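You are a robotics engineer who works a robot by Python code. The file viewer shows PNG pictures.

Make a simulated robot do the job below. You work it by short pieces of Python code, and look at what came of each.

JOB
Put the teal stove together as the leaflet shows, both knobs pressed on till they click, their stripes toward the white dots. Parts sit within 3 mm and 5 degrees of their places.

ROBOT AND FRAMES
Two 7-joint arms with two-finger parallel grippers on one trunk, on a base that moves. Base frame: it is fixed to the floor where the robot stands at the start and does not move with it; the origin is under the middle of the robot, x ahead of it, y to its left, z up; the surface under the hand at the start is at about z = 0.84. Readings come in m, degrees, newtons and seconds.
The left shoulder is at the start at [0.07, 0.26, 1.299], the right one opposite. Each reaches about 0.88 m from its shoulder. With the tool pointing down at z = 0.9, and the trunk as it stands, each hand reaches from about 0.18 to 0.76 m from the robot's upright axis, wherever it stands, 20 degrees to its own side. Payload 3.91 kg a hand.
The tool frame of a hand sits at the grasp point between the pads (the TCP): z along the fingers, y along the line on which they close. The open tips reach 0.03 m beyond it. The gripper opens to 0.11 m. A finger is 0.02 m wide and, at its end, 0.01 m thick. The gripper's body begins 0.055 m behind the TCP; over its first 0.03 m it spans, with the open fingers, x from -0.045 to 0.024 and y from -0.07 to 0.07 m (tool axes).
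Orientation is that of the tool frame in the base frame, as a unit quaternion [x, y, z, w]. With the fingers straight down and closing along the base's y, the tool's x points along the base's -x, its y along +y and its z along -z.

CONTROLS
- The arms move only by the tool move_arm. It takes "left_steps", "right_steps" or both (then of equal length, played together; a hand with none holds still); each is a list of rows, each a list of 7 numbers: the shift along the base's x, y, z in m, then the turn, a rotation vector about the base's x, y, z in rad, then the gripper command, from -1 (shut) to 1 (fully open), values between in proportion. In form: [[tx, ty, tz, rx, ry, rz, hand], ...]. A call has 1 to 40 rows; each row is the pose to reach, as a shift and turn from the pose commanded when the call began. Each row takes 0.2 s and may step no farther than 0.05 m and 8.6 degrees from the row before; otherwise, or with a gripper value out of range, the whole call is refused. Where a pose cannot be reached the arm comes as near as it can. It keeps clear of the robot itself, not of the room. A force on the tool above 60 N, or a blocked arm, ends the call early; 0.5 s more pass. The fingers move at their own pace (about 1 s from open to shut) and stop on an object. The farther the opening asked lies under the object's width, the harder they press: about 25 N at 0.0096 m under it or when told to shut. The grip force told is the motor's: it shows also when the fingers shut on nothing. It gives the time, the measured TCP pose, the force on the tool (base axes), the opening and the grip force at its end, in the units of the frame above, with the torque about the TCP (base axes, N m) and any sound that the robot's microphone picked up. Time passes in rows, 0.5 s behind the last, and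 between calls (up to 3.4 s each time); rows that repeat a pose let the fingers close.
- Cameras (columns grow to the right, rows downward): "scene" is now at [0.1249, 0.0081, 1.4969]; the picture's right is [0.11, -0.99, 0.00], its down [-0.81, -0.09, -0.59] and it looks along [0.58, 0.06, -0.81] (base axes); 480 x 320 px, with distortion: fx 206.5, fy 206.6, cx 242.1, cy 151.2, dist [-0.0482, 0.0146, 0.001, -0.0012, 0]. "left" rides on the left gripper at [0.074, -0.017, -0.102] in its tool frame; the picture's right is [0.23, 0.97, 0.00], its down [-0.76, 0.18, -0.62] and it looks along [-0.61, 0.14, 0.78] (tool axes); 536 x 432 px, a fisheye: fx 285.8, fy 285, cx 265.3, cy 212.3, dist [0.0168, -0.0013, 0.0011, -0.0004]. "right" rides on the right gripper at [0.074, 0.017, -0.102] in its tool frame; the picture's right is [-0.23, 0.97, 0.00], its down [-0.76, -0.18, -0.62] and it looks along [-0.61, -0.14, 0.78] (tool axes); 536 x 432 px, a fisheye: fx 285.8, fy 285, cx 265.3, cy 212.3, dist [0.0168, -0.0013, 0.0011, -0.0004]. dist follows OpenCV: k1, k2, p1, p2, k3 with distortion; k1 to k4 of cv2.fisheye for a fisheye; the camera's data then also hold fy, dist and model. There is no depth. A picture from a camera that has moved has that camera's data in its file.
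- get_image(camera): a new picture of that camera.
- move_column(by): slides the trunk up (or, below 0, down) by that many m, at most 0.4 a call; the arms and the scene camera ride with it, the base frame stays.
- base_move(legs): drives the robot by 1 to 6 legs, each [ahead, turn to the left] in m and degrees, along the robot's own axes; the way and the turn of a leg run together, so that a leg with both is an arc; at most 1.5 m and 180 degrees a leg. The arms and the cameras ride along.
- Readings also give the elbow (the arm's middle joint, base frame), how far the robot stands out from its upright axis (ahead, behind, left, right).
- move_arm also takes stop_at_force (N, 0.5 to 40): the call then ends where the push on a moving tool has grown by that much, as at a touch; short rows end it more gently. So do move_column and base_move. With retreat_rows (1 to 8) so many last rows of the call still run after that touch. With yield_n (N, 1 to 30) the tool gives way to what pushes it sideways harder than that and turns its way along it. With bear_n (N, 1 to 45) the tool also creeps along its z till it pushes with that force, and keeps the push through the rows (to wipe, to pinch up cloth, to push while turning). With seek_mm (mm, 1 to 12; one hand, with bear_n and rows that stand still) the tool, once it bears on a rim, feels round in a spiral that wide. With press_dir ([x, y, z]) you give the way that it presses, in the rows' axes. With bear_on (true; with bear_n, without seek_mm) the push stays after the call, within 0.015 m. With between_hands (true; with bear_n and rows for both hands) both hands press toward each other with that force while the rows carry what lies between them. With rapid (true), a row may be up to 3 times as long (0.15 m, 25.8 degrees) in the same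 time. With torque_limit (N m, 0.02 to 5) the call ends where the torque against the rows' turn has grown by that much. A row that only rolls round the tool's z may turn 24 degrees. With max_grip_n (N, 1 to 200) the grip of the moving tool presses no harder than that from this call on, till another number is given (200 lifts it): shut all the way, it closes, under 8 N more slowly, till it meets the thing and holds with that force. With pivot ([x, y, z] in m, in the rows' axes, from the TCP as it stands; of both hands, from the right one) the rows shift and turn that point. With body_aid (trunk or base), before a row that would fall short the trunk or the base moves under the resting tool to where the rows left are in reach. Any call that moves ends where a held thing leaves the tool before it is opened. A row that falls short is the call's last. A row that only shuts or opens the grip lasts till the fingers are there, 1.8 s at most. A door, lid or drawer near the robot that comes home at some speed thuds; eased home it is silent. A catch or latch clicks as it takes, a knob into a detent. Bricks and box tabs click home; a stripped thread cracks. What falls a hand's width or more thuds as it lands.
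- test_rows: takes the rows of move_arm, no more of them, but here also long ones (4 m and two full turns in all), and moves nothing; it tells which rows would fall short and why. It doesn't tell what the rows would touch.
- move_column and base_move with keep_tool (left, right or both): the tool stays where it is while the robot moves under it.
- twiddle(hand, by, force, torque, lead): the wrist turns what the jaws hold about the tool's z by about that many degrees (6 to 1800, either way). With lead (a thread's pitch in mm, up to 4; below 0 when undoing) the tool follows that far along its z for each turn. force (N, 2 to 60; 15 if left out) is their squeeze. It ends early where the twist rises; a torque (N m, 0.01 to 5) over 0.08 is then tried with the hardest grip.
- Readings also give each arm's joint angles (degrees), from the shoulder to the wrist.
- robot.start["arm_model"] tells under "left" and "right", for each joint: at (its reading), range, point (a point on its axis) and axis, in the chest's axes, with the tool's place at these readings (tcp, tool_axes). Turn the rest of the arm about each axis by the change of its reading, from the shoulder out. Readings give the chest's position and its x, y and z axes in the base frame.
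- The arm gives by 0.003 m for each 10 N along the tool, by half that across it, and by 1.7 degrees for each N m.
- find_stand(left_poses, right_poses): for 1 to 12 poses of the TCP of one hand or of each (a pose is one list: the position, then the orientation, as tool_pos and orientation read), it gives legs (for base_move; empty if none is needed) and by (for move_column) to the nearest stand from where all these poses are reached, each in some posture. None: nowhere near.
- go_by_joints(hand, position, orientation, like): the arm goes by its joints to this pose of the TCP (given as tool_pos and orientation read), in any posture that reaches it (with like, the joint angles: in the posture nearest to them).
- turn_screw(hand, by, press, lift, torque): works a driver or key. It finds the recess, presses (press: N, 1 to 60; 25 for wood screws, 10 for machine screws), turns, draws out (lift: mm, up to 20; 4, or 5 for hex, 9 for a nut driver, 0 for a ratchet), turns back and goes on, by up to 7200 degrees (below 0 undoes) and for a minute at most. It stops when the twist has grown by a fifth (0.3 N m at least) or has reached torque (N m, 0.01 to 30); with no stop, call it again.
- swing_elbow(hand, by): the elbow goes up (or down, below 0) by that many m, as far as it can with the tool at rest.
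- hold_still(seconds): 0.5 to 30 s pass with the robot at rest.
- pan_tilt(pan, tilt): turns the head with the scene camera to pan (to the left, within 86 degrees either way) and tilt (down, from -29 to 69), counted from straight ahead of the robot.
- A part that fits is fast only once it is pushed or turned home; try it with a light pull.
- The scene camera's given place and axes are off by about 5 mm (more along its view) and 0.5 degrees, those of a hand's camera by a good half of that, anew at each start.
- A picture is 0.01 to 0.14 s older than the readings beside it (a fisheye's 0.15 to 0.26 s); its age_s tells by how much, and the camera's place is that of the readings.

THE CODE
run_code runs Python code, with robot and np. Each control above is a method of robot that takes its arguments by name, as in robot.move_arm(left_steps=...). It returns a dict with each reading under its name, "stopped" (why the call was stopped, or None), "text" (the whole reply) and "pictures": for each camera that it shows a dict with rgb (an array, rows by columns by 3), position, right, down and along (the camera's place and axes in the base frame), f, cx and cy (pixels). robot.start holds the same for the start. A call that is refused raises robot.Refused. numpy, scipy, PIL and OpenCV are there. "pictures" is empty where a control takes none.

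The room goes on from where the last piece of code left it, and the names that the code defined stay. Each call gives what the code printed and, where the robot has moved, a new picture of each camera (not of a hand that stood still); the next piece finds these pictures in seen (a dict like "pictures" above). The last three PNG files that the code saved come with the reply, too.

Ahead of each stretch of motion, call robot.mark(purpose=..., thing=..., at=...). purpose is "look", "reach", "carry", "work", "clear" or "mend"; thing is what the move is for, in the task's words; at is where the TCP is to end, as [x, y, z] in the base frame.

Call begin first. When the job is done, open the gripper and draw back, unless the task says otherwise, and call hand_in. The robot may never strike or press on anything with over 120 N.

Request:
begin()

```text
The code runs in /workdir/runs/start0.
t: 0.0
left_tool_pos: [0.5879, 0.2354, 1.1351]
left_orientation: [0.0, 1.0, 0.0, -0.001]
left_ft_force: [0.3, 0.6, 0.1]
left_torque: [-0.02, -0.01, 0.0]
left_gripper_width: 0.1101
left_gripper_force: 0.0
left_joint angles: [110.0, 24.9, -107.4, 83.0, -83.7, 19.0, 146.4]
left_elbow: [0.4063, 0.3938, 1.4104]
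right_tool_pos: [0.5983, -0.269, 1.1778]
right_orientation: [0.0, 1.0, 0.0, -0.001]
right_ft_force: [-1.1, 0.1, 0.0]
right_torque: [0.03, -0.02, 0.02]
right_gripper_width: 0.1099
right_gripper_force: 0.1
right_joint angles: [116.9, 25.2, -114.2, 77.8, -83.6, 26.1, 138.9]
right_elbow: [0.3928, -0.3962, 1.4478]
trunk travel left (down, up): [-0.809, 0.131]
robot x, y, heading: [-0.0003, 0.0017, -0.0]
stands out: [0.653, 0.284, 0.471, 0.478]
chest position: [0.0001, 0.0003, 1.2987]
chest axes: [[1.0, 0.0, -0.0002], [0.0, 1.0, 0.0], [0.0002, 0.0, 1.0]]
head pan, tilt: [6.2, 54.1]
at 0 s; pictures: scene, right, left
```

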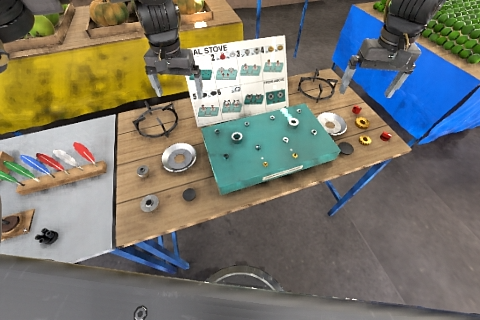

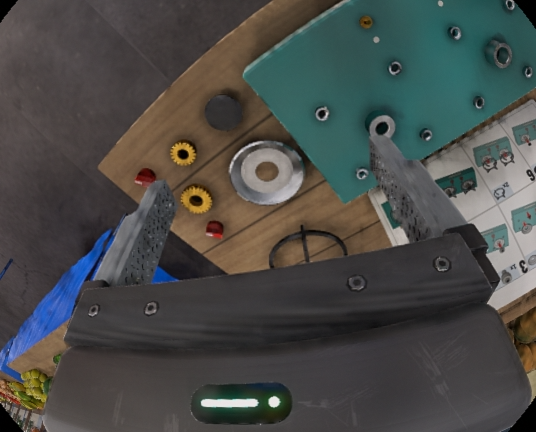

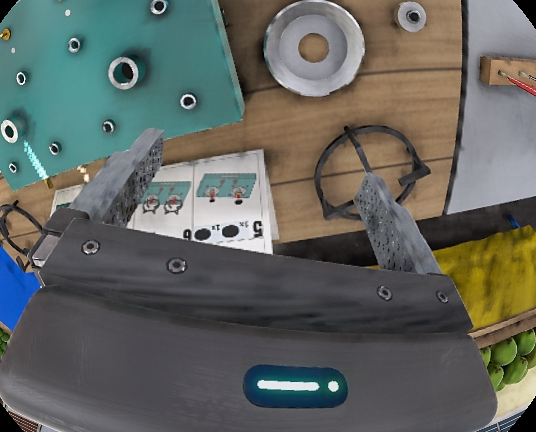

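```python
from PIL import Image
import cv2
print(robot.start.keys())
for k,v in robot.start['pictures'].items():
    print(k,{a:(b if a!='rgb' else b.shape) for a,b in v.items()})
def up(img,box,s,name):
    im=Image.fromarray(img).crop(box)
    im=im.resize((im.width*s,im.height*s),Image.LANCZOS); im.save(name)
P0=robot.start['pictures']
up(P0['scene']['rgb'],(170,25,310,140),8,'a.png')
up(P0['scene']['rgb'],(100,50,420,250),4,'b.png')
print(robot.start['arm_model'])
```

```text
dict_keys(['stopped', 'text', 't', 'left_tool_pos', 'left_orientation', 'left_ft_force', 'left_torque', 'left_gripper_width', 'left_gripper_force', 'left_joint angles', 'left_elbow', 'right_tool_pos', 'right_orientation', 'right_ft_force', 'right_torque', 'right_gripper_width', 'right_gripper_force', 'right_joint angles', 'right_elbow', 'trunk travel left (down, up)', 'robot x, y, heading', 'stands out', 'chest position', 'chest axes', 'head pan, tilt', 'pictures', 'arm_model'])
scene {'position': array([0.1249, 0.0081, 1.4969]), 'right': array([ 0.108 , -0.9942,  0.    ]), 'down': array([-0.8058, -0.0875, -0.5856]), 'along': array([ 0.5822,  0.0633, -0.8106]), 'f': 206.5, 'cx': 242.1, 'cy': 151.2, 'fy': 206.6, 'dist': array([-0.0482,  0.0146,  0.001 , -0.0012,  0.    ]), 'model': 'radial', 'age_s': 0.013, 'rgb': (320, 480, 3)}
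right {'position': array([ 0.524 , -0.2543,  1.281 ]), 'right': array([ 0.2278,  0.9737, -0.    ]), 'down': array([ 0.7616, -0.1782,  0.623 ]), 'along': array([ 0.6066, -0.142 , -0.7822]), 'f': 285.8, 'cx': 265.3, 'cy': 212.3, 'fy': 285.0, 'dist': array([ 0.0168, -0.0013,  0.0011, -0.0004]), 'model': 'fisheye', 'age_s': 0.202, 'rgb': (432, 536, 3)}
left {'position': array([0.5145, 0.2191, 1.2375]), 'right': array([-0.2275,  0.9737, -0.001 ]), 'down': array([0.7607, 0.1784, 0.6241]), 'along': array([ 0.6079,  0.1413, -0.7813]), 'f': 285.8, 'cx': 265.3, 'cy': 212.3, 'fy': 285.0, 'dist': array([ 0.0168, -0.0013,  0.0011, -0.0004]), 'model': 'fisheye', 'age_s': 0.222, 'rgb': (432, 536, 3)}
{'left': {'at': [110.04, 24.92, -107.42, 83.01, -83.65, 19.03, 146.38], 'range': [[-66.0, 170.0], [-23.0, 147.0], [-147.0, 147.0], [2.0, 144.0], [-84.0, 84.0], [-115.0, 115.0], [-172.0, 172.0]], 'point': [[0.0697, 0.1878, 0.0001], [0.0697, 0.2602, 0.0001], [0.1664, 0.308, 0.0354], [0.407, 0.3927, 0.1133], [0.5661, 0.2216, 0.0992], [0.5871, 0.2355, 0.0259], [0.5872, 0.2355, -0.0291]], 'axis': [[0.0, -1.0, 0.0], [-0.343, 0.0, 0.9394], [-0.8519, -0.4213, -0.311], [0.2088, 0.2715, -0.9395], [-0.7871, -0.5235, -0.3262], [-0.5538, 0.8327, -0.0002], [-0.0002, 0.0001, 1.0]], 'slides': [False, False, False, False, False, False, False], 'tcp': [0.5872, 0.2355, -0.1641], 'tool_axes': [[-1.0, -0.0001, -0.0002], [-0.0001, 1.0, -0.0001], [0.0002, -0.0001, -1.0]]}, 'right': {'at': [116.92, 25.22, -114.22, 77.82, -83.65, 26.13, 138.88], 'range': [[-66.0, 170.0], [-23.0, 147.0], [-147.0, 147.0], [2.0, 144.0], [-84.0, 84.0], [-115.0, 115.0], [-172.0, 172.0]], 'point': [[0.0697, -0.1878, 0.0001], [0.0697, -0.2601, 0.0001], [0.1613, -0.3085, 0.0466], [0.3914, -0.3958, 0.1493], [0.5726, -0.2478, 0.1399], [0.5984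, -0.2702, 0.0703], [0.5984, -0.2702, 0.0153]], 'axis': [[0.0, -1.0, 0.0], [0.4529, 0.0, -0.8916], [0.8066, -0.426, 0.4097], [-0.2572, 0.3712, 0.8922], [0.6762, -0.5905, 0.4406], [0.6577, 0.7533, 0.0002], [0.0002, 0.0001, -1.0]], 'slides': [False, False, False, False, False, False, False], 'tcp': [0.5984, -0.2702, -0.1197], 'tool_axes': [[-1.0, 0.0, -0.0002], [0.0, 1.0, 0.0001], [0.0002, 0.0001, -1.0]]}}
at 0 s; pictures: a.png, b.png
```

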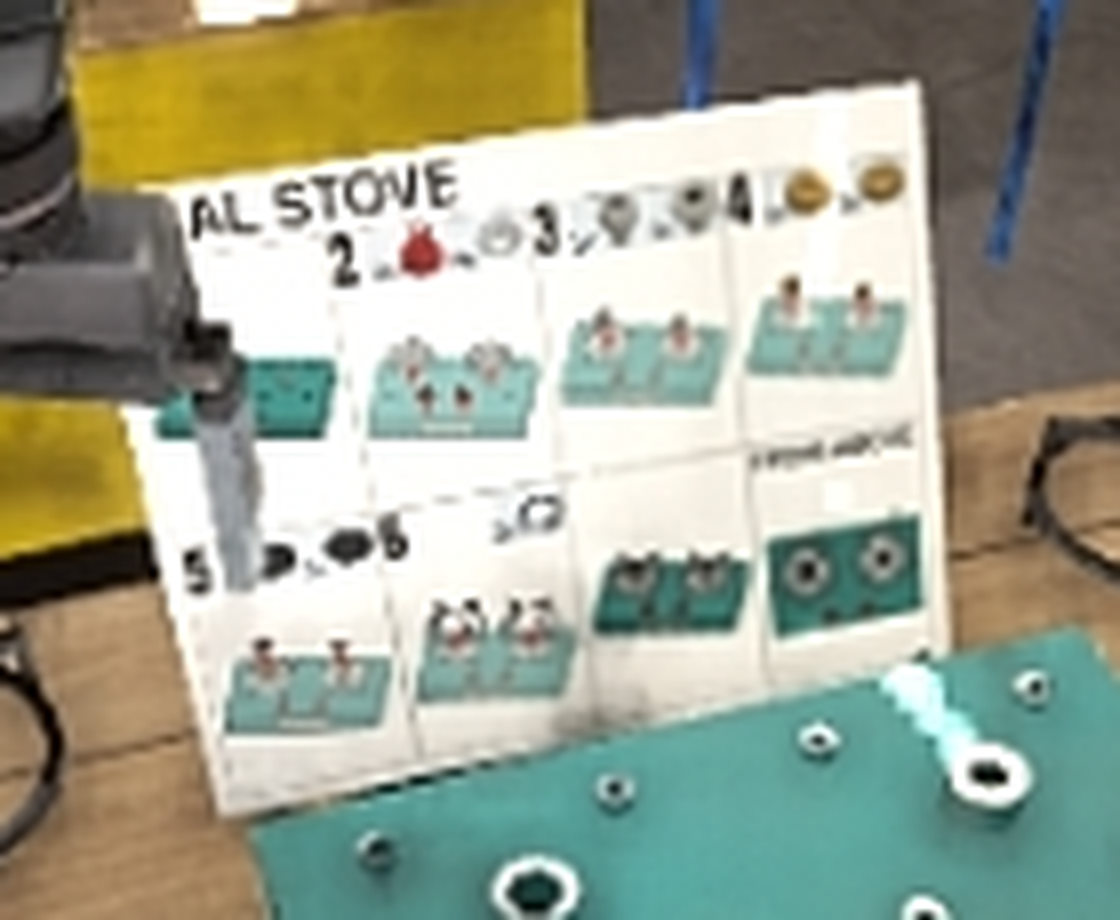

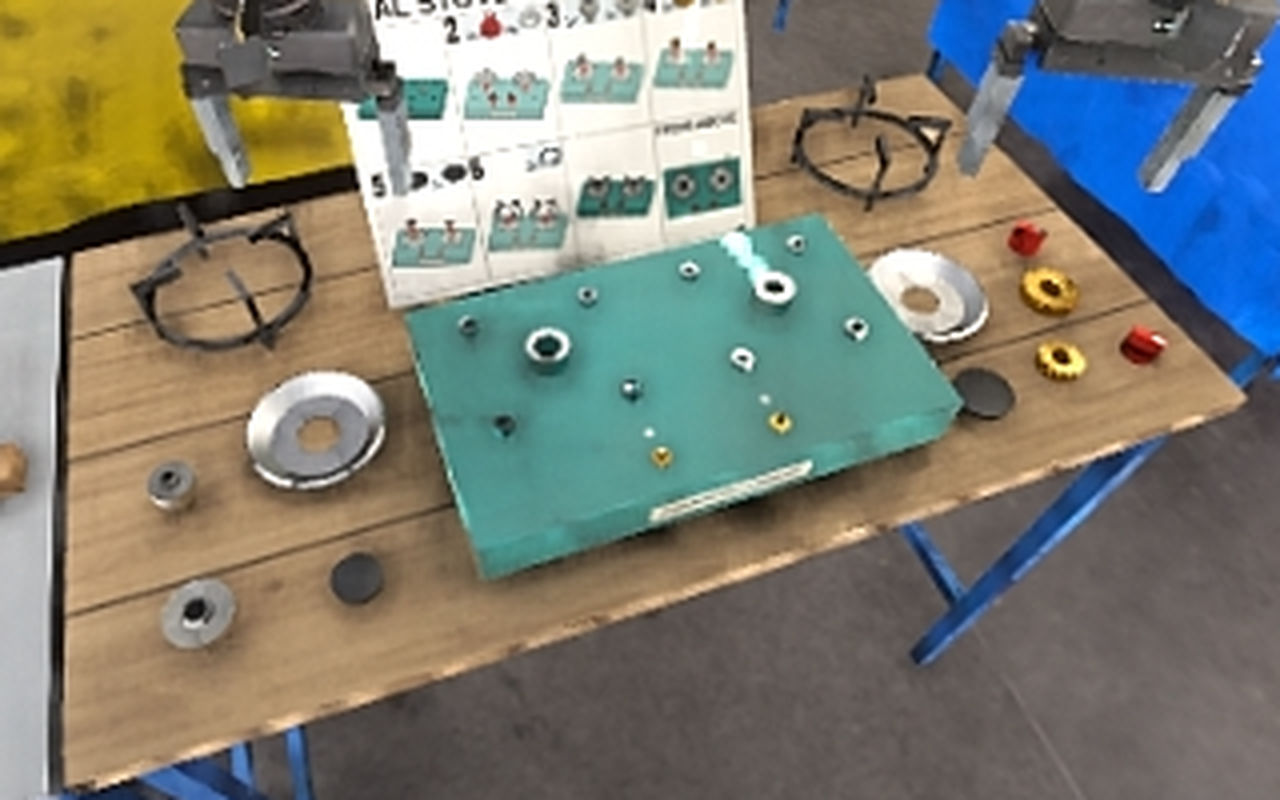

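```python
up(P0['right']['rgb'],(90,0,536,300),3,'a.png')
up(P0['left']['rgb'],(0,0,480,290),3,'b.png')
Image.fromarray(P0['right']['rgb']).crop((360,90,536,320)).rotate(180).resize((176*5,230*5),Image.LANCZOS).save('c.png')
```

```text
at 0 s; pictures: a.png, b.png, c.png
```

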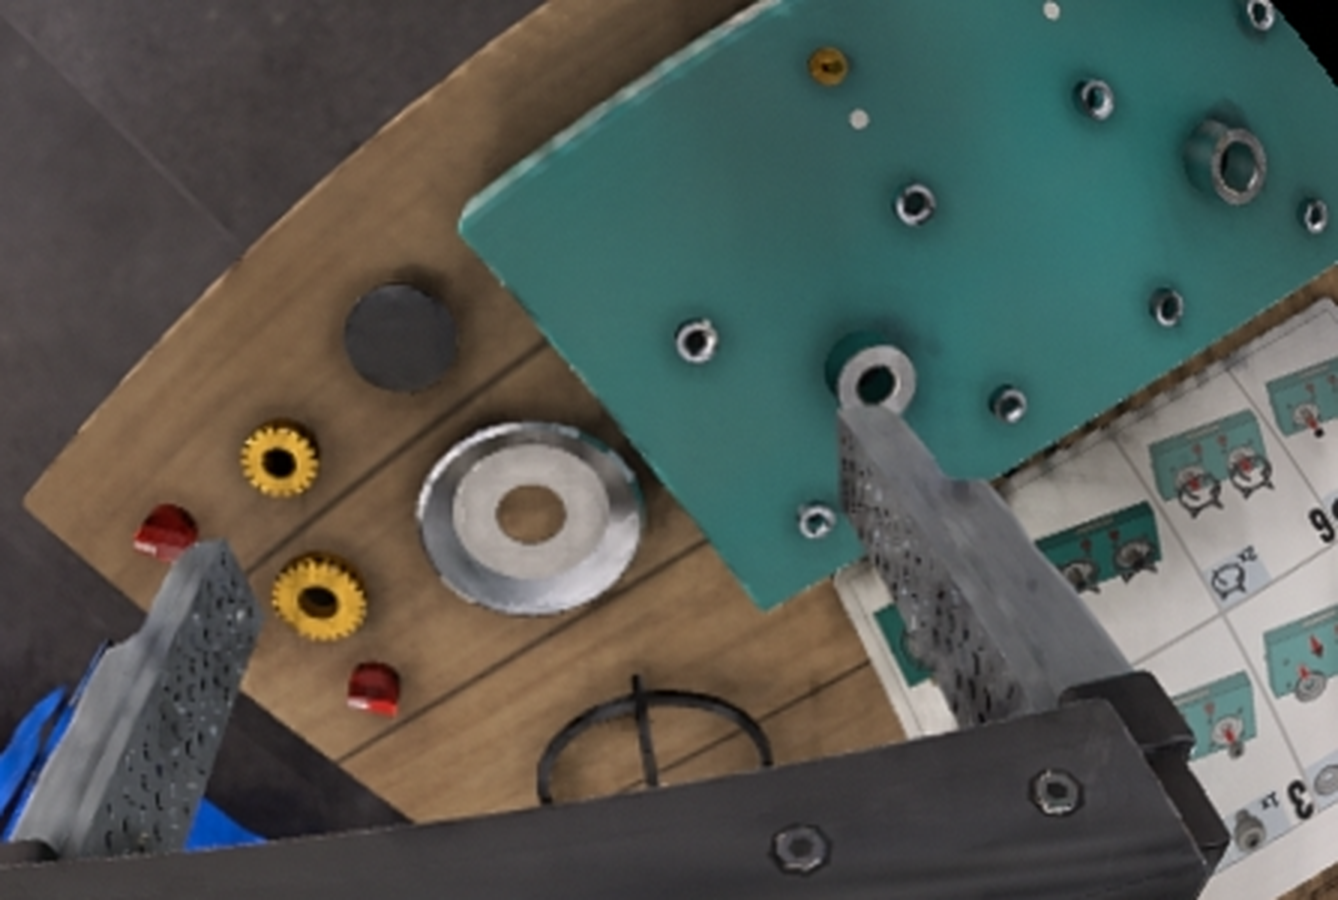

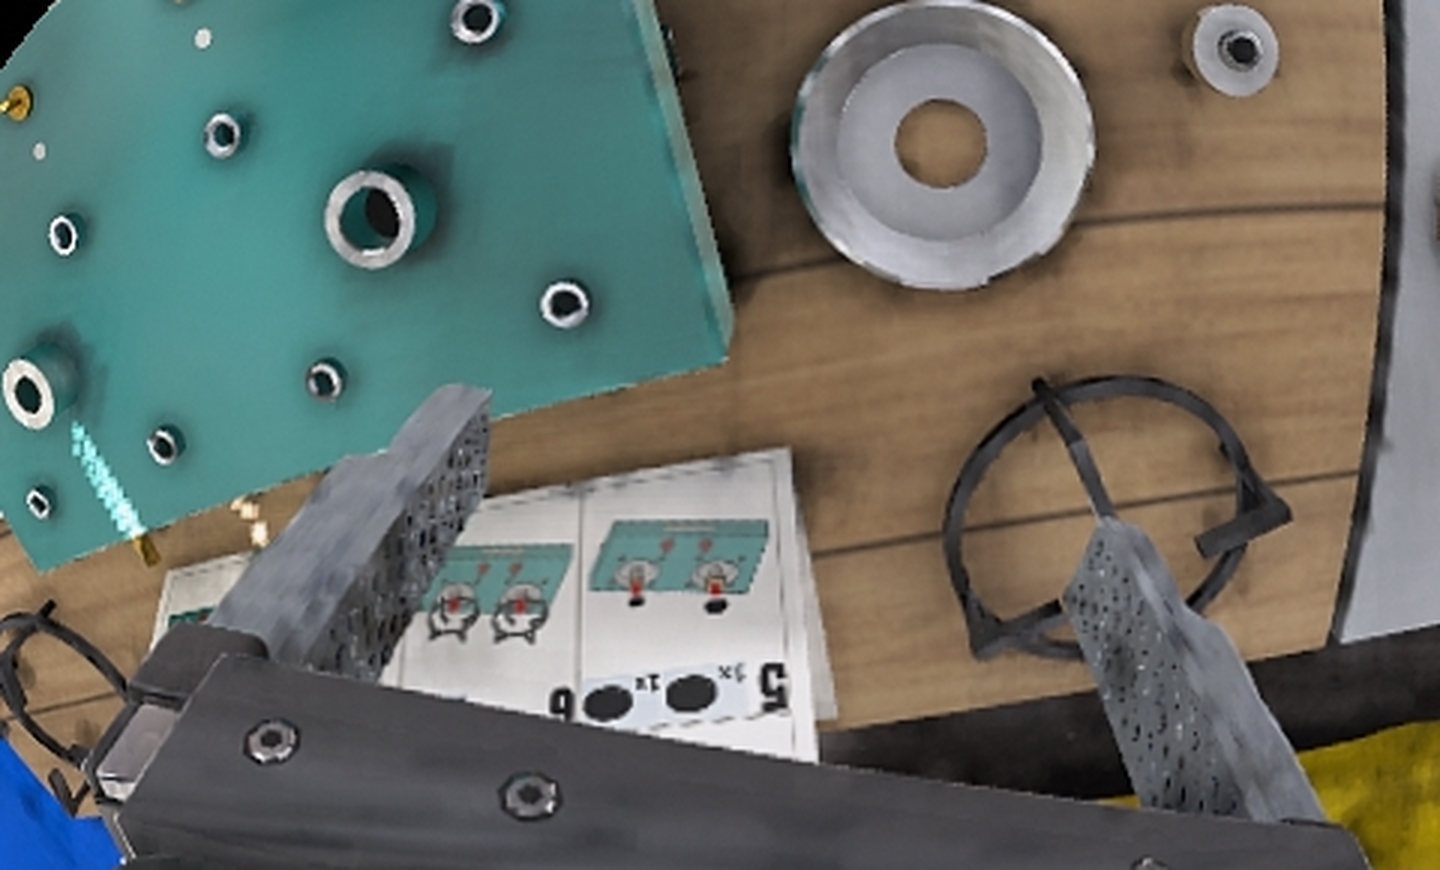

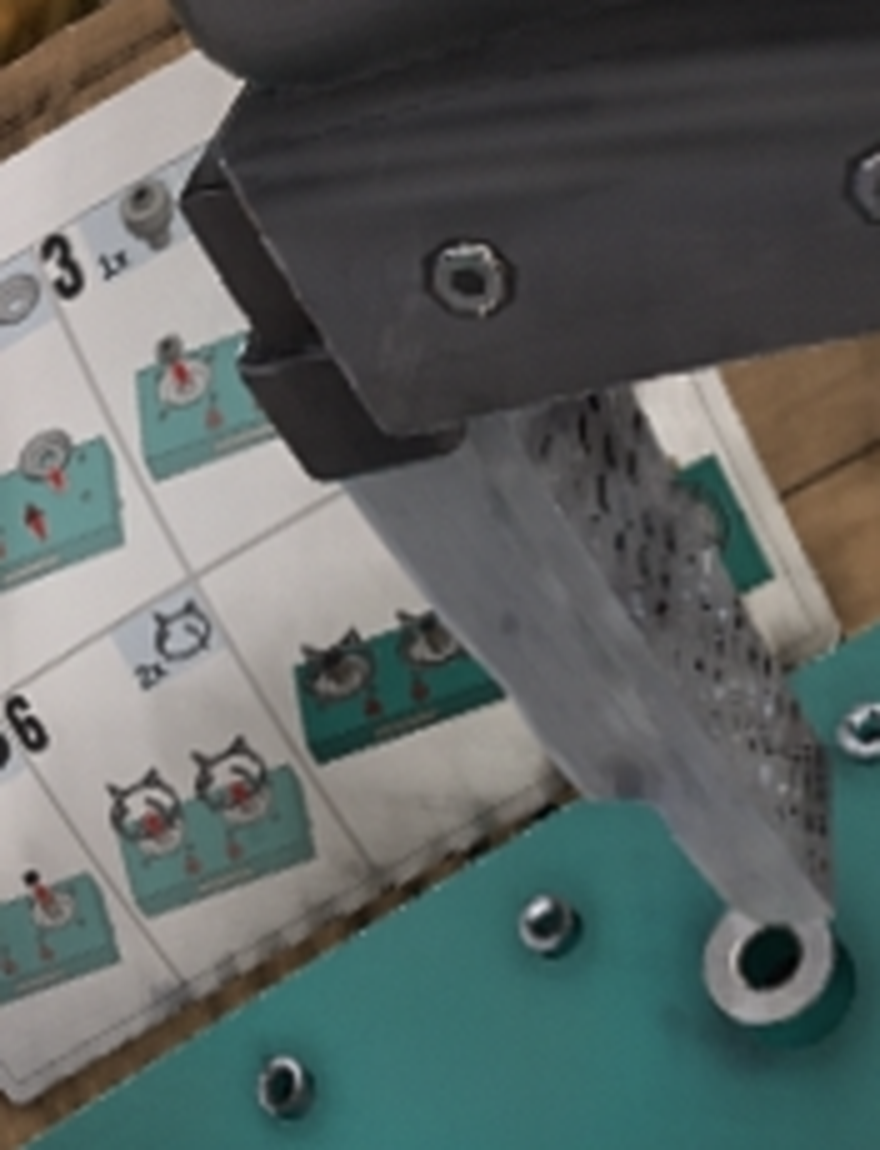

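```python
from scipy.spatial.transform import Rotation as Rot
from scipy.optimize import least_squares
def KD(c):
    return np.array([[c['f'],0,c['cx']],[0,c['fy'],c['cy']],[0,0,1.]]), np.array(c['dist'],float)
def camR(c):
    M=np.stack([c['right'],c['down'],c['along']],1).astype(float)
    U,_,Vt=np.linalg.svd(M); return U@Vt
def ray(c,uv):
    K,D=KD(c); p=np.array(uv,float).reshape(-1,1,2)
    n=(cv2.fisheye.undistortPoints(p,K,D) if c['model']=='fisheye' else cv2.undistortPoints(p,K,D)).reshape(-1,2)
    d=np.c_[n,np.ones(len(n))]@camR(c).T
    d/=np.linalg.norm(d,axis=1)[:,None]
    return d
def proj(c,X):
    X=np.array(X,float).reshape(-1,3); q=(X-c['position'])@camR(c)
    K,D=KD(c)
    if c['model']=='fisheye':
        r=np.hypot(q[:,0],q[:,1])+1e-12; th=np.arctan2(r,q[:,2])
        td=th*(1+D[0]*th**2+D[1]*th**4+D[2]*th**6+D[3]*th**8)
        return np.c_[K[0,0]*td*q[:,0]/r+K[0,2],K[1,1]*td*q[:,1]/r+K[1,2]]
    x=q[:,0]/q[:,2];y=q[:,1]/q[:,2];r2=x*x+y*y
    k=1+D[0]*r2+D[1]*r2**2+D[4]*r2**3
    xd=x*k+2*D[2]*x*y+D[3]*(r2+2*x*x); yd=y*k+D[2]*(r2+2*y*y)+2*D[3]*x*y
    return np.c_[K[0,0]*xd+K[0,2],K[1,1]*yd+K[1,2]]
def onz(c,uv,z):
    d=ray(c,uv); t=(z-c['position'][2])/d[:,2]
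    r=c['position']+d*t[:,None]
    return r[0] if len(r)==1 else r
def tri(obs):
    A=np.zeros((3,3));b=np.zeros(3)
    for c,uv in obs:
        d=ray(c,uv)[0];M=np.eye(3)-np.outer(d,d);A+=M;b+=M@c['position']
    X=np.linalg.solve(A,b)
    return X,[np.round(proj(c,X)[0]-uv,1) for c,uv in obs]
def ortho(c,z,xr,yr,res=0.001,name=None,grid=0.05):
    # picture: up = +x, left = +y
    xs=np.arange(xr[1],xr[0],-res); ys=np.arange(yr[1],yr[0],-res)
    X,Y=np.meshgrid(xs,ys,indexing='ij')
    uv=proj(c,np.c_[X.ravel(),Y.ravel(),np.full(X.size,z)]).reshape(*X.shape,2).astype(np.float32)
    im=cv2.remap(np.ascontiguousarray(c['rgb']),uv[...,0],uv[...,1],cv2.INTER_CUBIC)
    if grid:
        ov=im.copy()
        for gx in np.arange(np.ceil(xr[0]/grid),np.floor(xr[1]/grid)+1)*grid:
            r=int(round((xr[1]-gx)/res)); cv2.line(ov,(0,r),(im.shape[1],r),(255,255,0),1)
        for gy in np.arange(np.ceil(yr[0]/grid),np.floor(yr[1]/grid)+1)*grid:
            cc=int(round((yr[1]-gy)/res)); cv2.line(ov,(cc,0),(cc,im.shape[0]),(255,255,0),1)
        im=cv2.addWeighted(im,0.75,ov,0.25,0)
        for gx in np.arange(np.ceil(xr[0]/grid),np.floor(xr[1]/grid)+1)*grid:
            r=int(round((xr[1]-gx)/res)); cv2.putText(im,'%.3f'%gx,(2,r-2),0,0.4,(255,255,0),1)
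        for gy in np.arange(np.ceil(yr[0]/grid),np.floor(yr[1]/grid)+1)*grid:
            cc=int(round((yr[1]-gy)/res)); cv2.putText(im,'%.3f'%gy,(cc+2,12),0,0.4,(255,255,0),1)
    if name: Image.fromarray(im).save(name)
    return im
np.set_printoptions(precision=4,suppress=True,linewidth=160)
S,L,R=P0['scene'],P0['left'],P0['right']
s=lambda x,y:(100+(x+.5)/4-.5,50+(y+.5)/4-.5)
r=lambda x,y:(90+(x+.5)/3-.5,(y+.5)/3-.5)
l=lambda x,y:((x+.5)/3-.5,(y+.5)/3-.5)
F={'bossL':[(S,s(548,346)),(R,r(1238,165)),(L,l(370,219))],
'bossR':[(S,s(774,287)),(R,r(877,383)),(L,l(27,393))],
'sockL_fl':[(S,s(504,424)),(L,l(474,19))],
'sockL_fr':[(S,s(631,387)),(R,r(1097,100)),(L,l(221,135))],
'sockL_bl':[(S,s(468,324)),(L,l(564,304))],
'sockL_br':[(S,s(587,294)),(R,r(1167,307)),(L,l(323,381))],
'sockR_fl':[(S,s(742,357)),(R,r(915,204)),(L,l(63,235))],
'sockR_fr':[(S,s(857,327)),(R,r(696,341))],
'sockR_bl':[(S,s(689,269)),(R,r(1010,405)),(L,l(161,446))],
'sockR_br':[(S,s(796,242)),(R,r(816,521)),(L,l(37,503))],
'dotL':[(S,s(649,432)),(R,r(1051,11)),(L,l(203,38))],
'dotR':[(S,s(765,399)),(R,r(859,119)),(L,l(39,151))],
'cornerBR':[(S,s(820,213)),(R,r(765,611)),(L,l(40,572))],
'cornerBL':[(S,s(405,313)),(L,l(727,360))],
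'cornerFR':[(S,s(962,402)),(R,r(461,230))],
'bowlLhole':[(S,s(319,433)),(L,l(940,143))],
'bowlRhole':[(S,s(918,298)),(R,r(531,514))],
'baseS top':[(S,s(170,477)),(L,l(1241,49))],
'capR':[(S,s(984,392)),(R,r(400,338))],
'crownS':[(S,s(1062,357)),(R,r(279,461))],
'crownL':[(S,s(1051,287)),(R,r(319,600))],
'tablecorner':[(S,s(1246,399)),(R,r(24,501))],
}
for k,o in F.items(): print(k,*tri(o))
ortho(S,0.84,(0.25,0.95),(-0.6,0.6),0.001,'a.png')
```

```text
bossL [0.5944 0.0763 0.9309] [array([0.7, 0.3]), array([1.1, 0.6]), array([ 1.3, -0.2])]
bossR [ 0.6892 -0.1277  0.931 ] [array([0.7, 0.4]), array([1.7, 0.7]), array([0.5, 0.2])]
sockL_fl [0.5163 0.1054 0.92  ] [array([ 0.5, -0.3]), array([ 1.6, -0.9])]
sockL_fr [ 0.5664 -0.0014  0.9176] [array([1. , 0.3]), array([1.8, 0.5]), array([1.4, 0.1])]
sockL_bl [0.619  0.1549 0.9261] [array([ 0.3, -0.3]), array([ 1.1, -0.8])]
sockL_br [0.6731 0.0475 0.9164] [array([0.9, 0.7]), array([1.8, 0.8]), array([1.2, 0.6])]
sockR_fl [ 0.6116 -0.099   0.9167] [array([0.8, 0.5]), array([2. , 0.9]), array([ 0.7, -0. ])]
sockR_fr [ 0.662  -0.2069  0.9144] [array([0.4, 0.5]), array([1.5, 1. ])]
sockR_bl [ 0.7174 -0.0493  0.9178] [array([1. , 0.5]), array([1.9, 0.6]), array([1.1, 0.3])]
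sockR_br [ 0.767  -0.1567  0.9178] [array([0.9, 0.7]), array([2.1, 0.7]), array([0.5, 0.6])]
dotL [ 0.5259 -0.0192  0.9096] [array([0.8, 0.3]), array([1.6, 0.7]), array([ 0.9, -0.1])]
dotR [ 0.5721 -0.1194  0.9096] [array([0.7, 0.3]), array([1.7, 0.7]), array([ 0.5, -0.1])]
cornerBR [ 0.8275 -0.1864  0.9074] [array([0.5, 0.6]), array([1.3, 0.8]), array([0.2, 0.3])]
cornerBL [0.6338 0.2195 0.9167] [array([ 0.2, -0.1]), array([ 0.7, -0.4])]
cornerFR [ 0.5915 -0.297   0.9054] [array([0.6, 0.3]), array([1.6, 0.5])]
bowlLhole [0.535  0.2897 0.8481] [array([ 0.7, -0.1]), array([ 2. , -0.2])]
bowlRhole [ 0.7774 -0.3066  0.842 ] [array([0.9, 0.8]), array([2.5, 1.4])]
baseS top [0.4509 0.3894 0.8865] [array([0.7, 0.1]), array([1.7, 0.4])]
capR [ 0.6487 -0.3488  0.852 ] [array([0.6, 0.3]), array([1.4, 0.4])]
crownS [ 0.6965 -0.4337  0.8606] [array([0.7, 0.2]), array([1.6, 0.2])]
crownL [ 0.7902 -0.4431  0.8655] [array([0.9, 0.3]), array([2. , 0.4])]
tablecorner [ 0.6786 -0.623   0.8433] [array([ 0.4, -0. ]), array([ 0.7, -0.3])]
at 0 s; pictures: a.png
```

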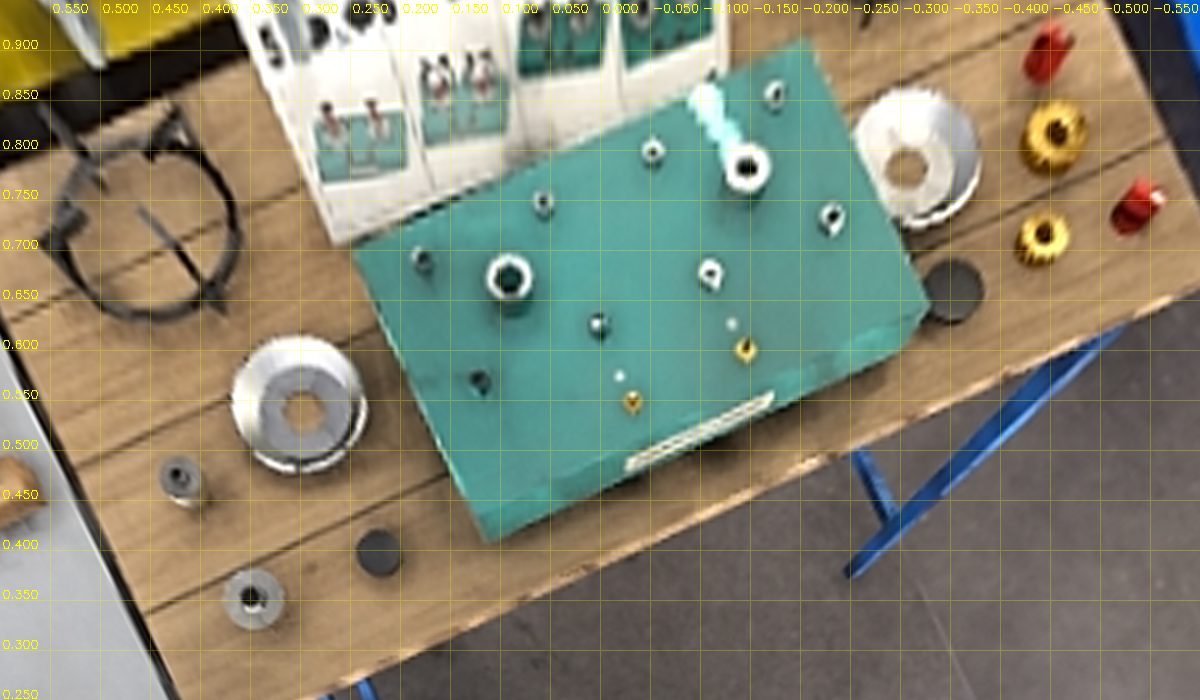

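```python
print('grateR',onz(S,[s(868,197),s(797,150),s(868,108),s(942,140)],0.86))
print('grateL',onz(S,[s(228,349),s(146,300),s(228,232),s(310,285)],0.86))
print('knobs',onz(S,[s(1025,237),s(1143,343)],0.855))
print('leaflet bottom',onz(L,[l(790,447),l(165,570)],0.842))
a,b=onz(L,[l(790,447),l(165,570)],0.842)
print('table edge',onz(S,[s(64,790),s(1246,399),s(925,72),s(75,250)],0.84))
print('legs on floor',onz(S,[s(918,660),(186,266),(172,273)],0.0))
# '5' digit and '3' digit triangulation
sa=lambda x,y:(170+(x+.5)/8-.5,25+(y+.5)/8-.5)
print(tri([(S,sa(198,572)),(L,l(772,684))]), tri([(S,sa(546,228)),(R,r(1300,800))]))
AM=robot.start['arm_model']
def fk(side,q):
    m=AM[side]; Rm=np.eye(3); t=np.zeros(3); pts=[]
    for i in range(7):
        ax=np.array(m['axis'][i]);ax/=np.linalg.norm(ax);p=np.array(m['point'][i])
        pts.append(Rm@p+t)
        Ri=Rot.from_rotvec(ax*np.radians(q[i]-m['at'][i])).as_matrix()
        t=t+Rm@(p-Ri@p); Rm=Rm@Ri
    return Rm@np.array(m['tcp'])+t, Rm@np.array(m['tool_axes']).T, np.array(pts)
def ik(side,p,Rt,q0=None):
    m=AM[side]; lo,hi=np.array(m['range']).T
    q0=np.clip(np.array(m['at'] if q0 is None else q0,float),lo+.01,hi-.01)
    def f(q):
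        a,b,_=fk(side,q)
        return np.r_[(a-p)*1000,Rot.from_matrix(b@Rt.T).as_rotvec()*300,(q-q0)*0.003]
    o=least_squares(f,q0,bounds=(lo,hi),max_nfev=80)
    return o.x,np.linalg.norm(o.fun[:6])
R0=np.diag([-1.,1,-1])
def Rz(d): return Rot.from_euler('z',d,degrees=True).as_matrix()
TH=24.9
def touv(p): return Rz(-TH)@np.array(p,float)
for n,p in dict(bossL=(0.5944,0.0763,0),bossR=(0.6892,-0.1277,0),a=a,b=b).items(): print(n,touv(p))
```

```text
grateR [[ 0.9232 -0.2591  0.86  ]
 [ 1.0029 -0.1802  0.86  ]
 [ 1.1044 -0.279   0.86  ]
 [ 1.0469 -0.366   0.86  ]]
grateL [[0.6162 0.4084 0.86  ]
 [0.6725 0.5204 0.86  ]
 [0.7832 0.4697 0.86  ]
 [0.7116 0.3516 0.86  ]]
knobs [[ 0.8813 -0.436   0.855 ]
 [ 0.7316 -0.5262  0.855 ]]
leaflet bottom [[ 0.7019  0.2589  0.842 ]
 [ 0.8619 -0.134   0.842 ]]
table edge [[ 0.205   0.3965  0.84  ]
 [ 0.6809 -0.6242  0.84  ]
 [ 1.2344 -0.3797  0.84  ]
 [ 0.7573  0.6531  0.84  ]]
legs on floor [[ 0.695  -0.578   0.    ]
 [ 0.2538  0.3856  0.    ]
 [ 0.2044  0.4639  0.    ]]
(array([0.7455, 0.2627, 0.9734]), [array([ 0.1, -0.1]), array([ 0.4, -0.3])]) (array([0.9107, 0.1105, 1.0649]), [array([-0. ,  0.5]), array([0.3, 1. ])])
bossL [ 0.5713 -0.1811  0.    ]
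bossR [ 0.5714 -0.406   0.    ]
a [ 0.7456 -0.0607  0.842 ]
b [ 0.7254 -0.4845  0.842 ]
at 0 s; pictures: none, as the robot has not moved
```

```python
U0,V0=0.10,-0.2935
pts={'left':{'grate':(0.76,0.104,0.89),'bowl':(0.607,0.04,0.87),'baseL':(0.44,0.16,0.88),'capS':(0.446,0.035,0.87),'bossL':(0.571,-0.181,0.96),'bossR':(0.571,-0.406,0.96)},
'right':{'grate':(0.76,-0.672,0.89),'bowl':(0.576,-0.605,0.87),'knob1':(0.611,-0.761,0.88),'knob2':(0.439,-0.777,0.88),'spL':(0.44,-0.238,0.95),'spR':(0.44,-0.349,0.95),'bossL':(0.571,-0.181,0.96),'bossR':(0.571,-0.406,0.96)}}
for H in (1.30,1.18):
  print('H',H)
  for side in pts:
    for n,p in pts[side].items():
        out=[]
        for yaw in (-135,-90,-60,-30,0,30,60,90,135):
            q0=np.array(AM[side]['at']); q0[6]+= (yaw if side=='left' else -yaw)
            q,e=ik(side,np.array(p)-[U0,V0,H],Rz(yaw)@R0,q0)
            out.append('%4d:%s'%(yaw,('%4d'%q[6]) if e<1 else '  --'))
            if yaw==0: qq=q
        print(side,n,' '.join(out),np.round(qq))
```

```text
H 1.3
left grate -135: -23  -90:  21  -60:  51  -30:  80    0: 111   30: 140   60: 171   90:  --  135: 171 [  83.   20. -126.   32.  -61.   28.  112.]
left bowl -135:   5  -90:  50  -60:  80  -30: 110    0: 140   30: 170   60:  --   90:  --  135:  -- [  83.   41. -114.   92.  -62.   -7.  141.]
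left baseL -135:  -2  -90:  42  -60:  72  -30: 102    0: 132   30: 162   60:  --   90:  --  135:  -- [  86.   71. -123.  118.  -57.  -18.  133.]
left capS -135:  24  -90:  69  -60:  99  -30: 129    0: 159   30:  --   60:  --   90:  --  135:  -- [  80.   51. -119.  125.  -62.  -25.  159.]
left bossL -135:  43  -90:  88  -60: 118  -30: 148    0:  --   30:  --   60:  --   90:  --  135:  -- [ 83.  18. -95. 101. -84.  -7. 172.]
left bossR -135:  42  -90:  86  -60: 116  -30: 146    0: 171   30:  --   60:  --   90:  --  135:  -- [ 83. -18. -96.  64. -84.  -5. 172.]
right grate -135:  --  -90:  --  -60: 171  -30: 145    0: 116   30:  86   60:  56   90:  26  135: -19 [  84.   20. -128.   37.  -59.   27.  117.]
right bowl -135:  --  -90:  --  -60:  --  -30: 171    0: 148   30: 118   60:  88   90:  58  135:  13 [  85.   40. -119.  101.  -59.   -9.  149.]
right knob1 -135:  --  -90:  --  -60: 171  -30: 151    0: 121   30:  91   60:  62   90:  31  135: -11 [  86.   52. -118.   82.  -59.    1.  121.]
right knob2 -135:  --  -90:  --  -60:  --  -30: 156    0: 126   30:  96   60:  66   90:  36  135:  -8 [  93.   73. -131.  115.  -54.  -15.  127.]
right spL -135:  --  -90:  --  -60:  --  -30:  --    0:  --   30:  --   60: 148   90: 118  135:  73 [ 74.  -8. -93.  84. -84.  -8. 172.]
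right spR -135:  --  -90:  --  -60:  --  -30:  --    0:  --   30:  --   60: 149   90: 119  135:  74 [ 71.  16. -90. 108. -84. -12. 172.]
right bossL -135:  --  -90:  --  -60:  --  -30:  --    0: 171   30: 147   60: 117   90:  88  135:  43 [ 83. -18. -96.  64. -84.  -5. 172.]
right bossR -135:  --  -90:  --  -60:  --  -30:  --    0:  --   30: 149   60: 119   90:  89  135:  44 [ 83.  18. -95. 101. -84.  -7. 172.]
H 1.18
left grate -135: -23  -90:  21  -60:  51  -30:  80    0: 112   30: 143   60: 171   90:  --  135:  -- [  96.   26. -121.   46.  -73.   24.  112.]
left bowl -135:  13  -90:  58  -60:  88  -30: 118    0: 148   30:  --   60:  --   90:  --  135:  -- [  98.   44. -112.  103.  -72.    2.  148.]
left baseL -135:   7  -90:  52  -60:  82  -30: 112    0: 142   30: 171   60:  --   90:  --  135:  -- [ 104.   76. -115.  130.  -79.   -5.  142.]
left capS -135:  38  -90:  83  -60: 113  -30: 143    0: 171   30:  --   60:  --   90:  --  135:  -- [ 112.   48. -137.  139.  -59.  -12.  172.]
left bossL -135:  47  -90:  92  -60: 122  -30: 152    0:  --   30:  --   60:  --   90:  --  135:  -- [100.  18. -96. 103. -84.  11. 172.]
left bossR -135:  45  -90:  90  -60: 120  -30: 150    0:  --   30:  --   60:  --   90:  --  135:  -- [101. -20. -99.  64. -84.  16. 172.]
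right grate -135:  --  -90:  --  -60: 171  -30: 147    0: 117   30:  87   60:  57   90:  27  135: -17 [  98.   25. -124.   50.  -70.   25.  118.]
right bowl -135:  --  -90:  --  -60:  --  -30:  --    0: 156   30: 126   60:  96   90:  66  135:  21 [ 101.   43. -117.  112.  -69.    0.  157.]
right knob1 -135:  --  -90:  --  -60:  --  -30: 156    0: 126   30:  96   60:  66   90:  36  135:  -8 [ 105.   55. -123.   92.  -69.    8.  127.]
right knob2 -135:  --  -90:  --  -60:  --  -30: 164    0: 134   30: 104   60:  74   90:  44  135:   0 [ 111.   80. -123.  126.  -78.   -4.  135.]
right spL -135:  --  -90:  --  -60:  --  -30:  --    0:  --   30:  --   60: 154   90: 124  135:  79 [ 99. -13. -97.  82. -84.  20. 172.]
right spR -135:  --  -90:  --  -60:  --  -30:  --    0:  --   30:  --   60: 156   90: 126  135:  81 [ 94.  13. -92. 108. -84.  13. 172.]
right bossL -135:  --  -90:  --  -60:  --  -30:  --    0:  --   30: 151   60: 121   90:  91  135:  46 [101. -20. -99.  64. -84.  16. 172.]
right bossR -135:  --  -90:  --  -60:  --  -30:  --    0:  --   30: 153   60: 123   90:  93  135:  48 [100.  18. -96. 103. -84.  11. 172.]
at 0 s; pictures: none, as the robot has not moved
```

```python
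tgt=Rz(TH)@np.array([U0,V0,0])
d=tgt[:2]-np.array([-0.0003,0.0017]); ang=np.degrees(np.arctan2(d[1],d[0]))
at=tgt+Rz(TH)@np.array(robot.start['right_tool_pos'])
robot.mark(purpose='reach',thing='teal stove and its parts',at=[float(x) for x in at])
res=robot.base_move(legs=[[0,float(ang)],[float(np.linalg.norm(d)),0],[0,float(TH-ang)]])
print(res['text'])
```

```text
t: 7.5
left_tool_pos: [0.6529, 0.23, 1.1345]
left_orientation: [-0.211, 0.978, 0.0, -0.001]
left_ft_force: [1.0, 0.9, 0.1]
left_torque: [0.03, 0.0, 0.03]
left_gripper_width: 0.1101
left_gripper_force: 0.0
left_joint angles: [110.0, 24.9, -107.3, 82.9, -83.8, 19.0, 146.3]
left_elbow: [0.4226, 0.2994, 1.4106]
right_tool_pos: [0.8701, -0.226, 1.1785]
right_orientation: [-0.211, 0.978, 0.0, 0.0]
right_ft_force: [-0.2, 0.1, -0.1]
right_torque: [0.02, 0.03, 0.0]
right_gripper_width: 0.1099
right_gripper_force: 0.0
right_joint angles: [116.8, 25.2, -114.1, 77.7, -83.8, 26.1, 138.8]
right_elbow: [0.7326, -0.4263, 1.4464]
trunk travel left (down, up): [-0.809, 0.131]
robot x, y, heading: [0.2167, -0.23, 24.3]
stands out: [0.653, 0.284, 0.471, 0.478]
chest position: [0.2135, -0.2278, 1.2991]
chest axes: [[0.9112, 0.4119, -0.0002], [-0.4119, 0.9112, 0.0006], [0.0004, -0.0004, 1.0]]
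head pan, tilt: [6.2, 54.1]
at 8 s; pictures: scene, right, left
```

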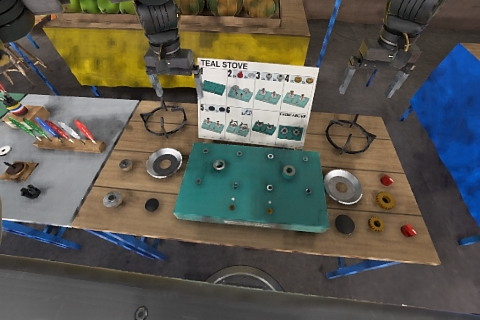

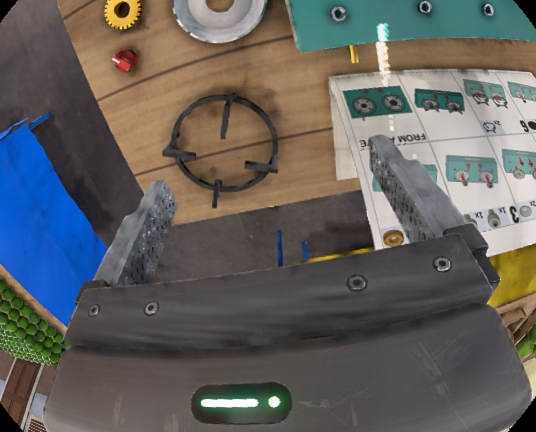

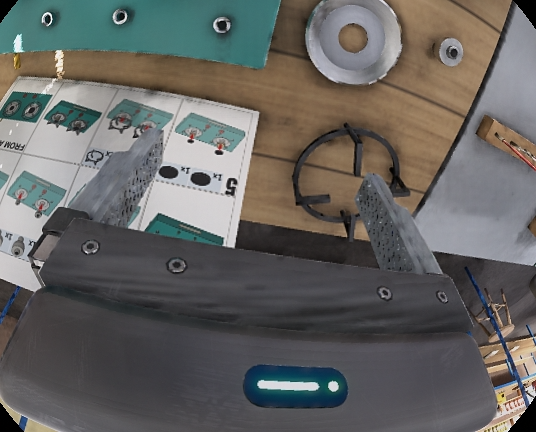

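```python
P1=dict(seen); res1=res
for k,v in P1.items(): print(k,{a:(b if a!='rgb' else b.shape) for a,b in v.items()})
up(P1['scene']['rgb'],(190,52,325,155),9,'a.png')
Image.fromarray(P1['right']['rgb']).crop((320,55,536,265)).rotate(180).resize((216*5,210*5),Image.LANCZOS).save('b.png')
up(P1['scene']['rgb'],(70,85,450,275),4,'c.png')
```

```text
scene {'position': array([ 0.324 , -0.1684,  1.4969]), 'right': array([ 0.5079, -0.8614, -0.0006]), 'down': array([-0.6984, -0.4113, -0.5857]), 'along': array([ 0.5043,  0.2979, -0.8105]), 'f': 206.5, 'cx': 242.1, 'cy': 151.2, 'fy': 206.6, 'dist': array([-0.0482,  0.0146,  0.001 , -0.0012,  0.    ]), 'model': 'radial', 'age_s': 0.025, 'rgb': (320, 480, 3)}
right {'position': array([ 0.7956, -0.2413,  1.2805]), 'right': array([-0.1936,  0.981 ,  0.0017]), 'down': array([0.7667, 0.1502, 0.6242]), 'along': array([ 0.6121,  0.1221, -0.7813]), 'f': 285.8, 'cx': 265.3, 'cy': 212.3, 'fy': 285.0, 'dist': array([ 0.0168, -0.0013,  0.0011, -0.0004]), 'model': 'fisheye', 'age_s': 0.214, 'rgb': (432, 536, 3)}
left {'position': array([0.5926, 0.1836, 1.2366]), 'right': array([-0.6076,  0.7942,  0.0005]), 'down': array([0.6212, 0.4749, 0.6232]), 'along': array([ 0.4948,  0.379 , -0.782 ]), 'f': 285.8, 'cx': 265.3, 'cy': 212.3, 'fy': 285.0, 'dist': array([ 0.0168, -0.0013,  0.0011, -0.0004]), 'model': 'fisheye', 'age_s': 0.234, 'rgb': (432, 536, 3)}
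at 8 s; pictures: a.png, b.png, c.png
```

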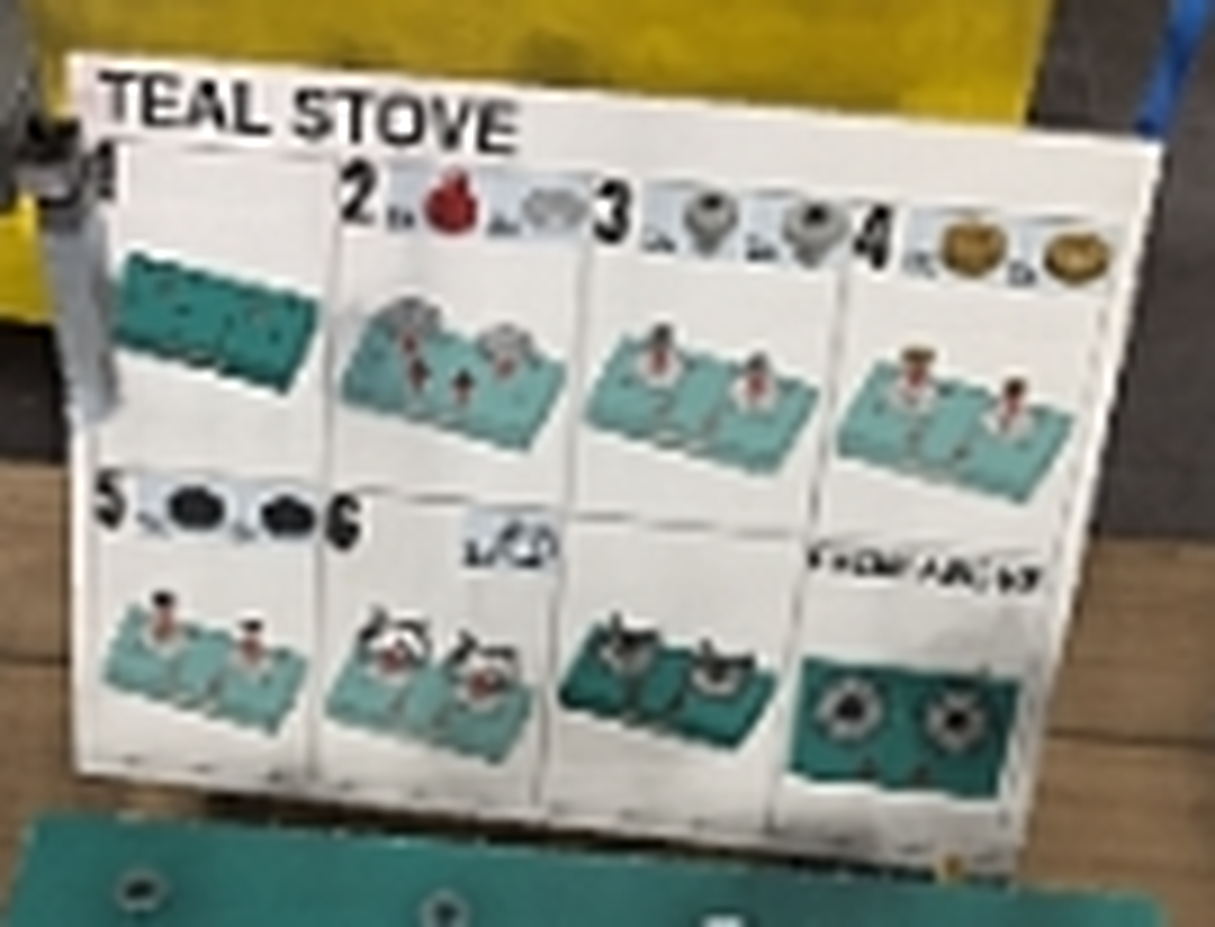

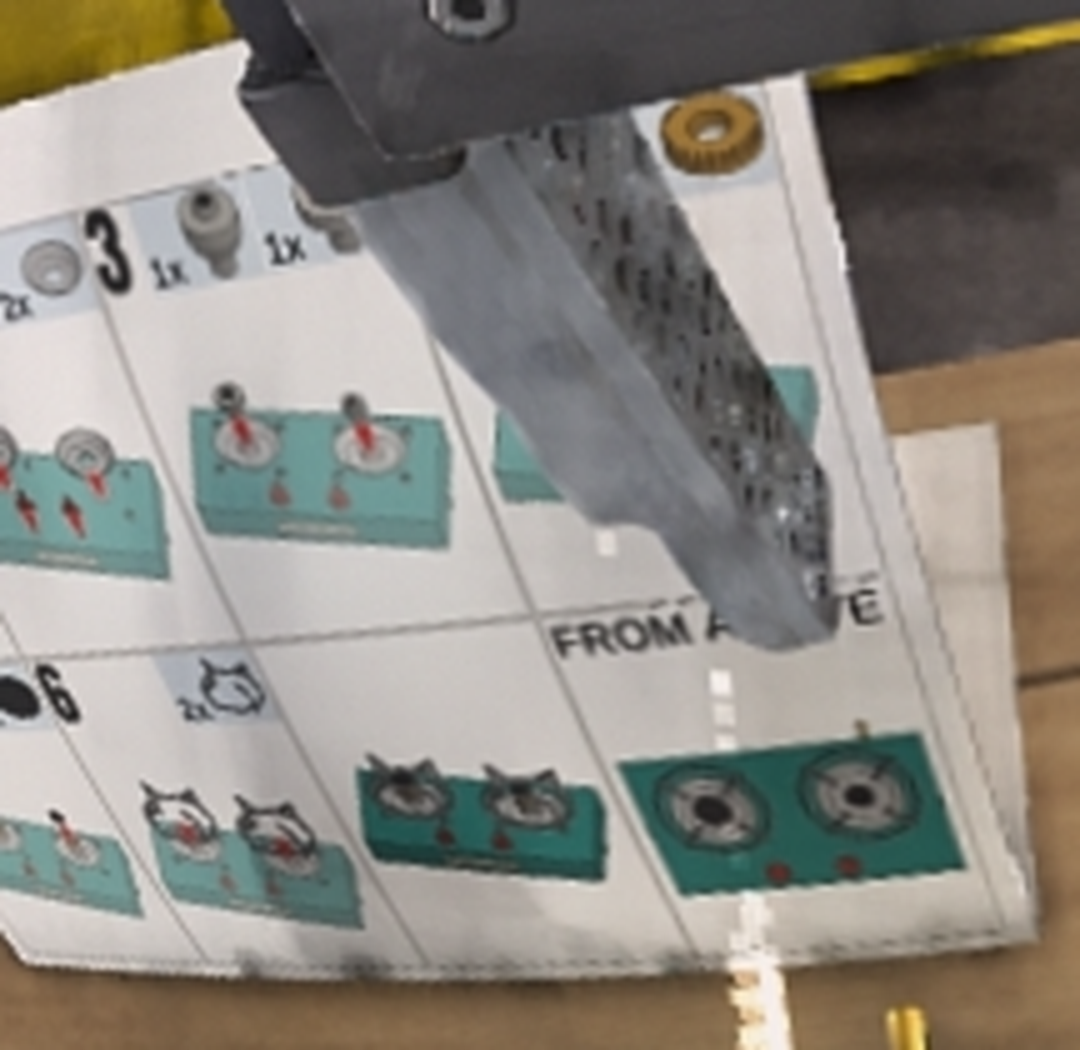

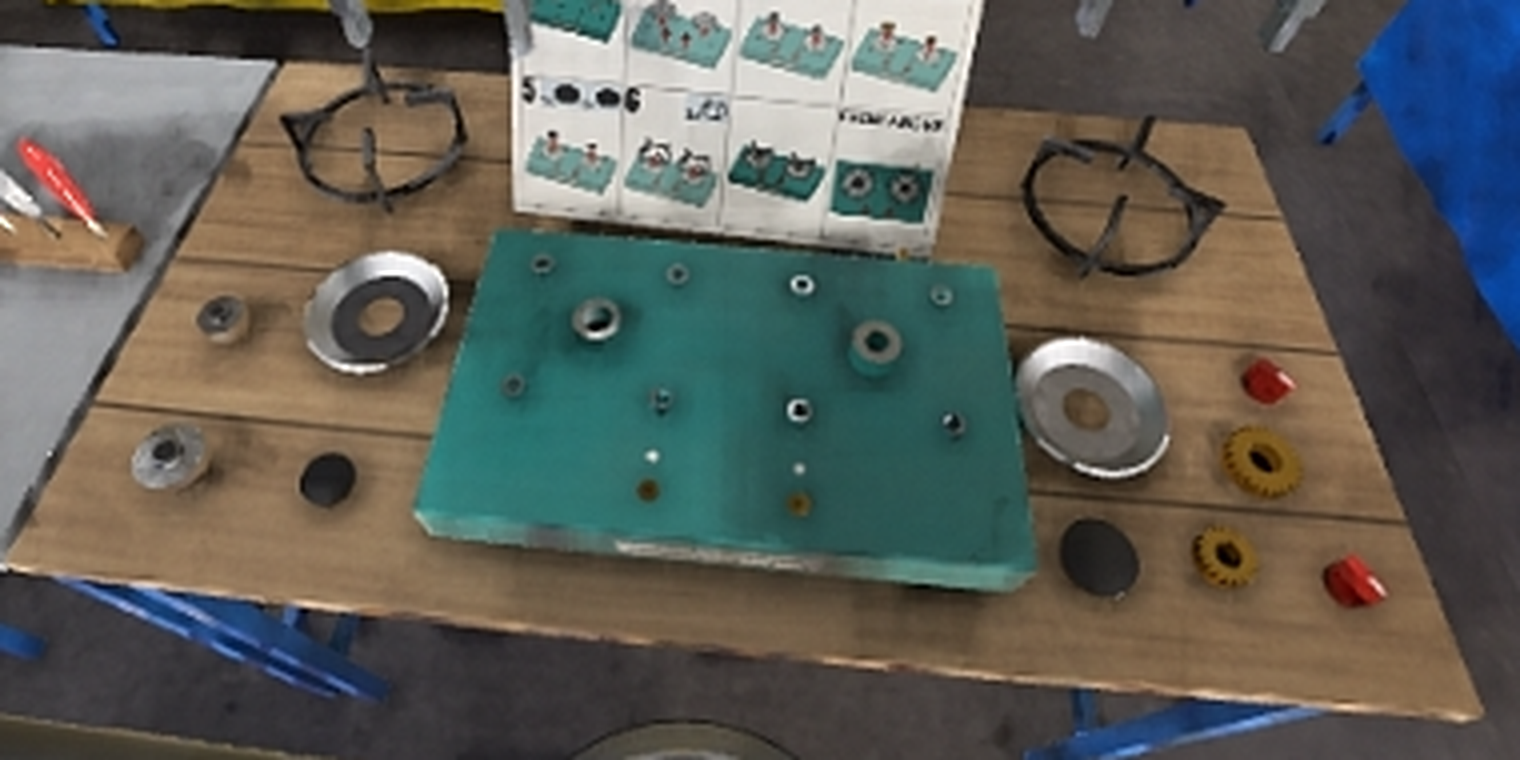

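```python
up(P1['right']['rgb'],(90,0,300,220),5,'a.png')
up(P1['left']['rgb'],(280,0,490,250),5,'b.png')
Image.fromarray(P1['left']['rgb']).crop((0,70,270,290)).rotate(180).resize((270*5,220*5),Image.LANCZOS).save('c.png')
```

```text
at 8 s; pictures: a.png, b.png, c.png
```

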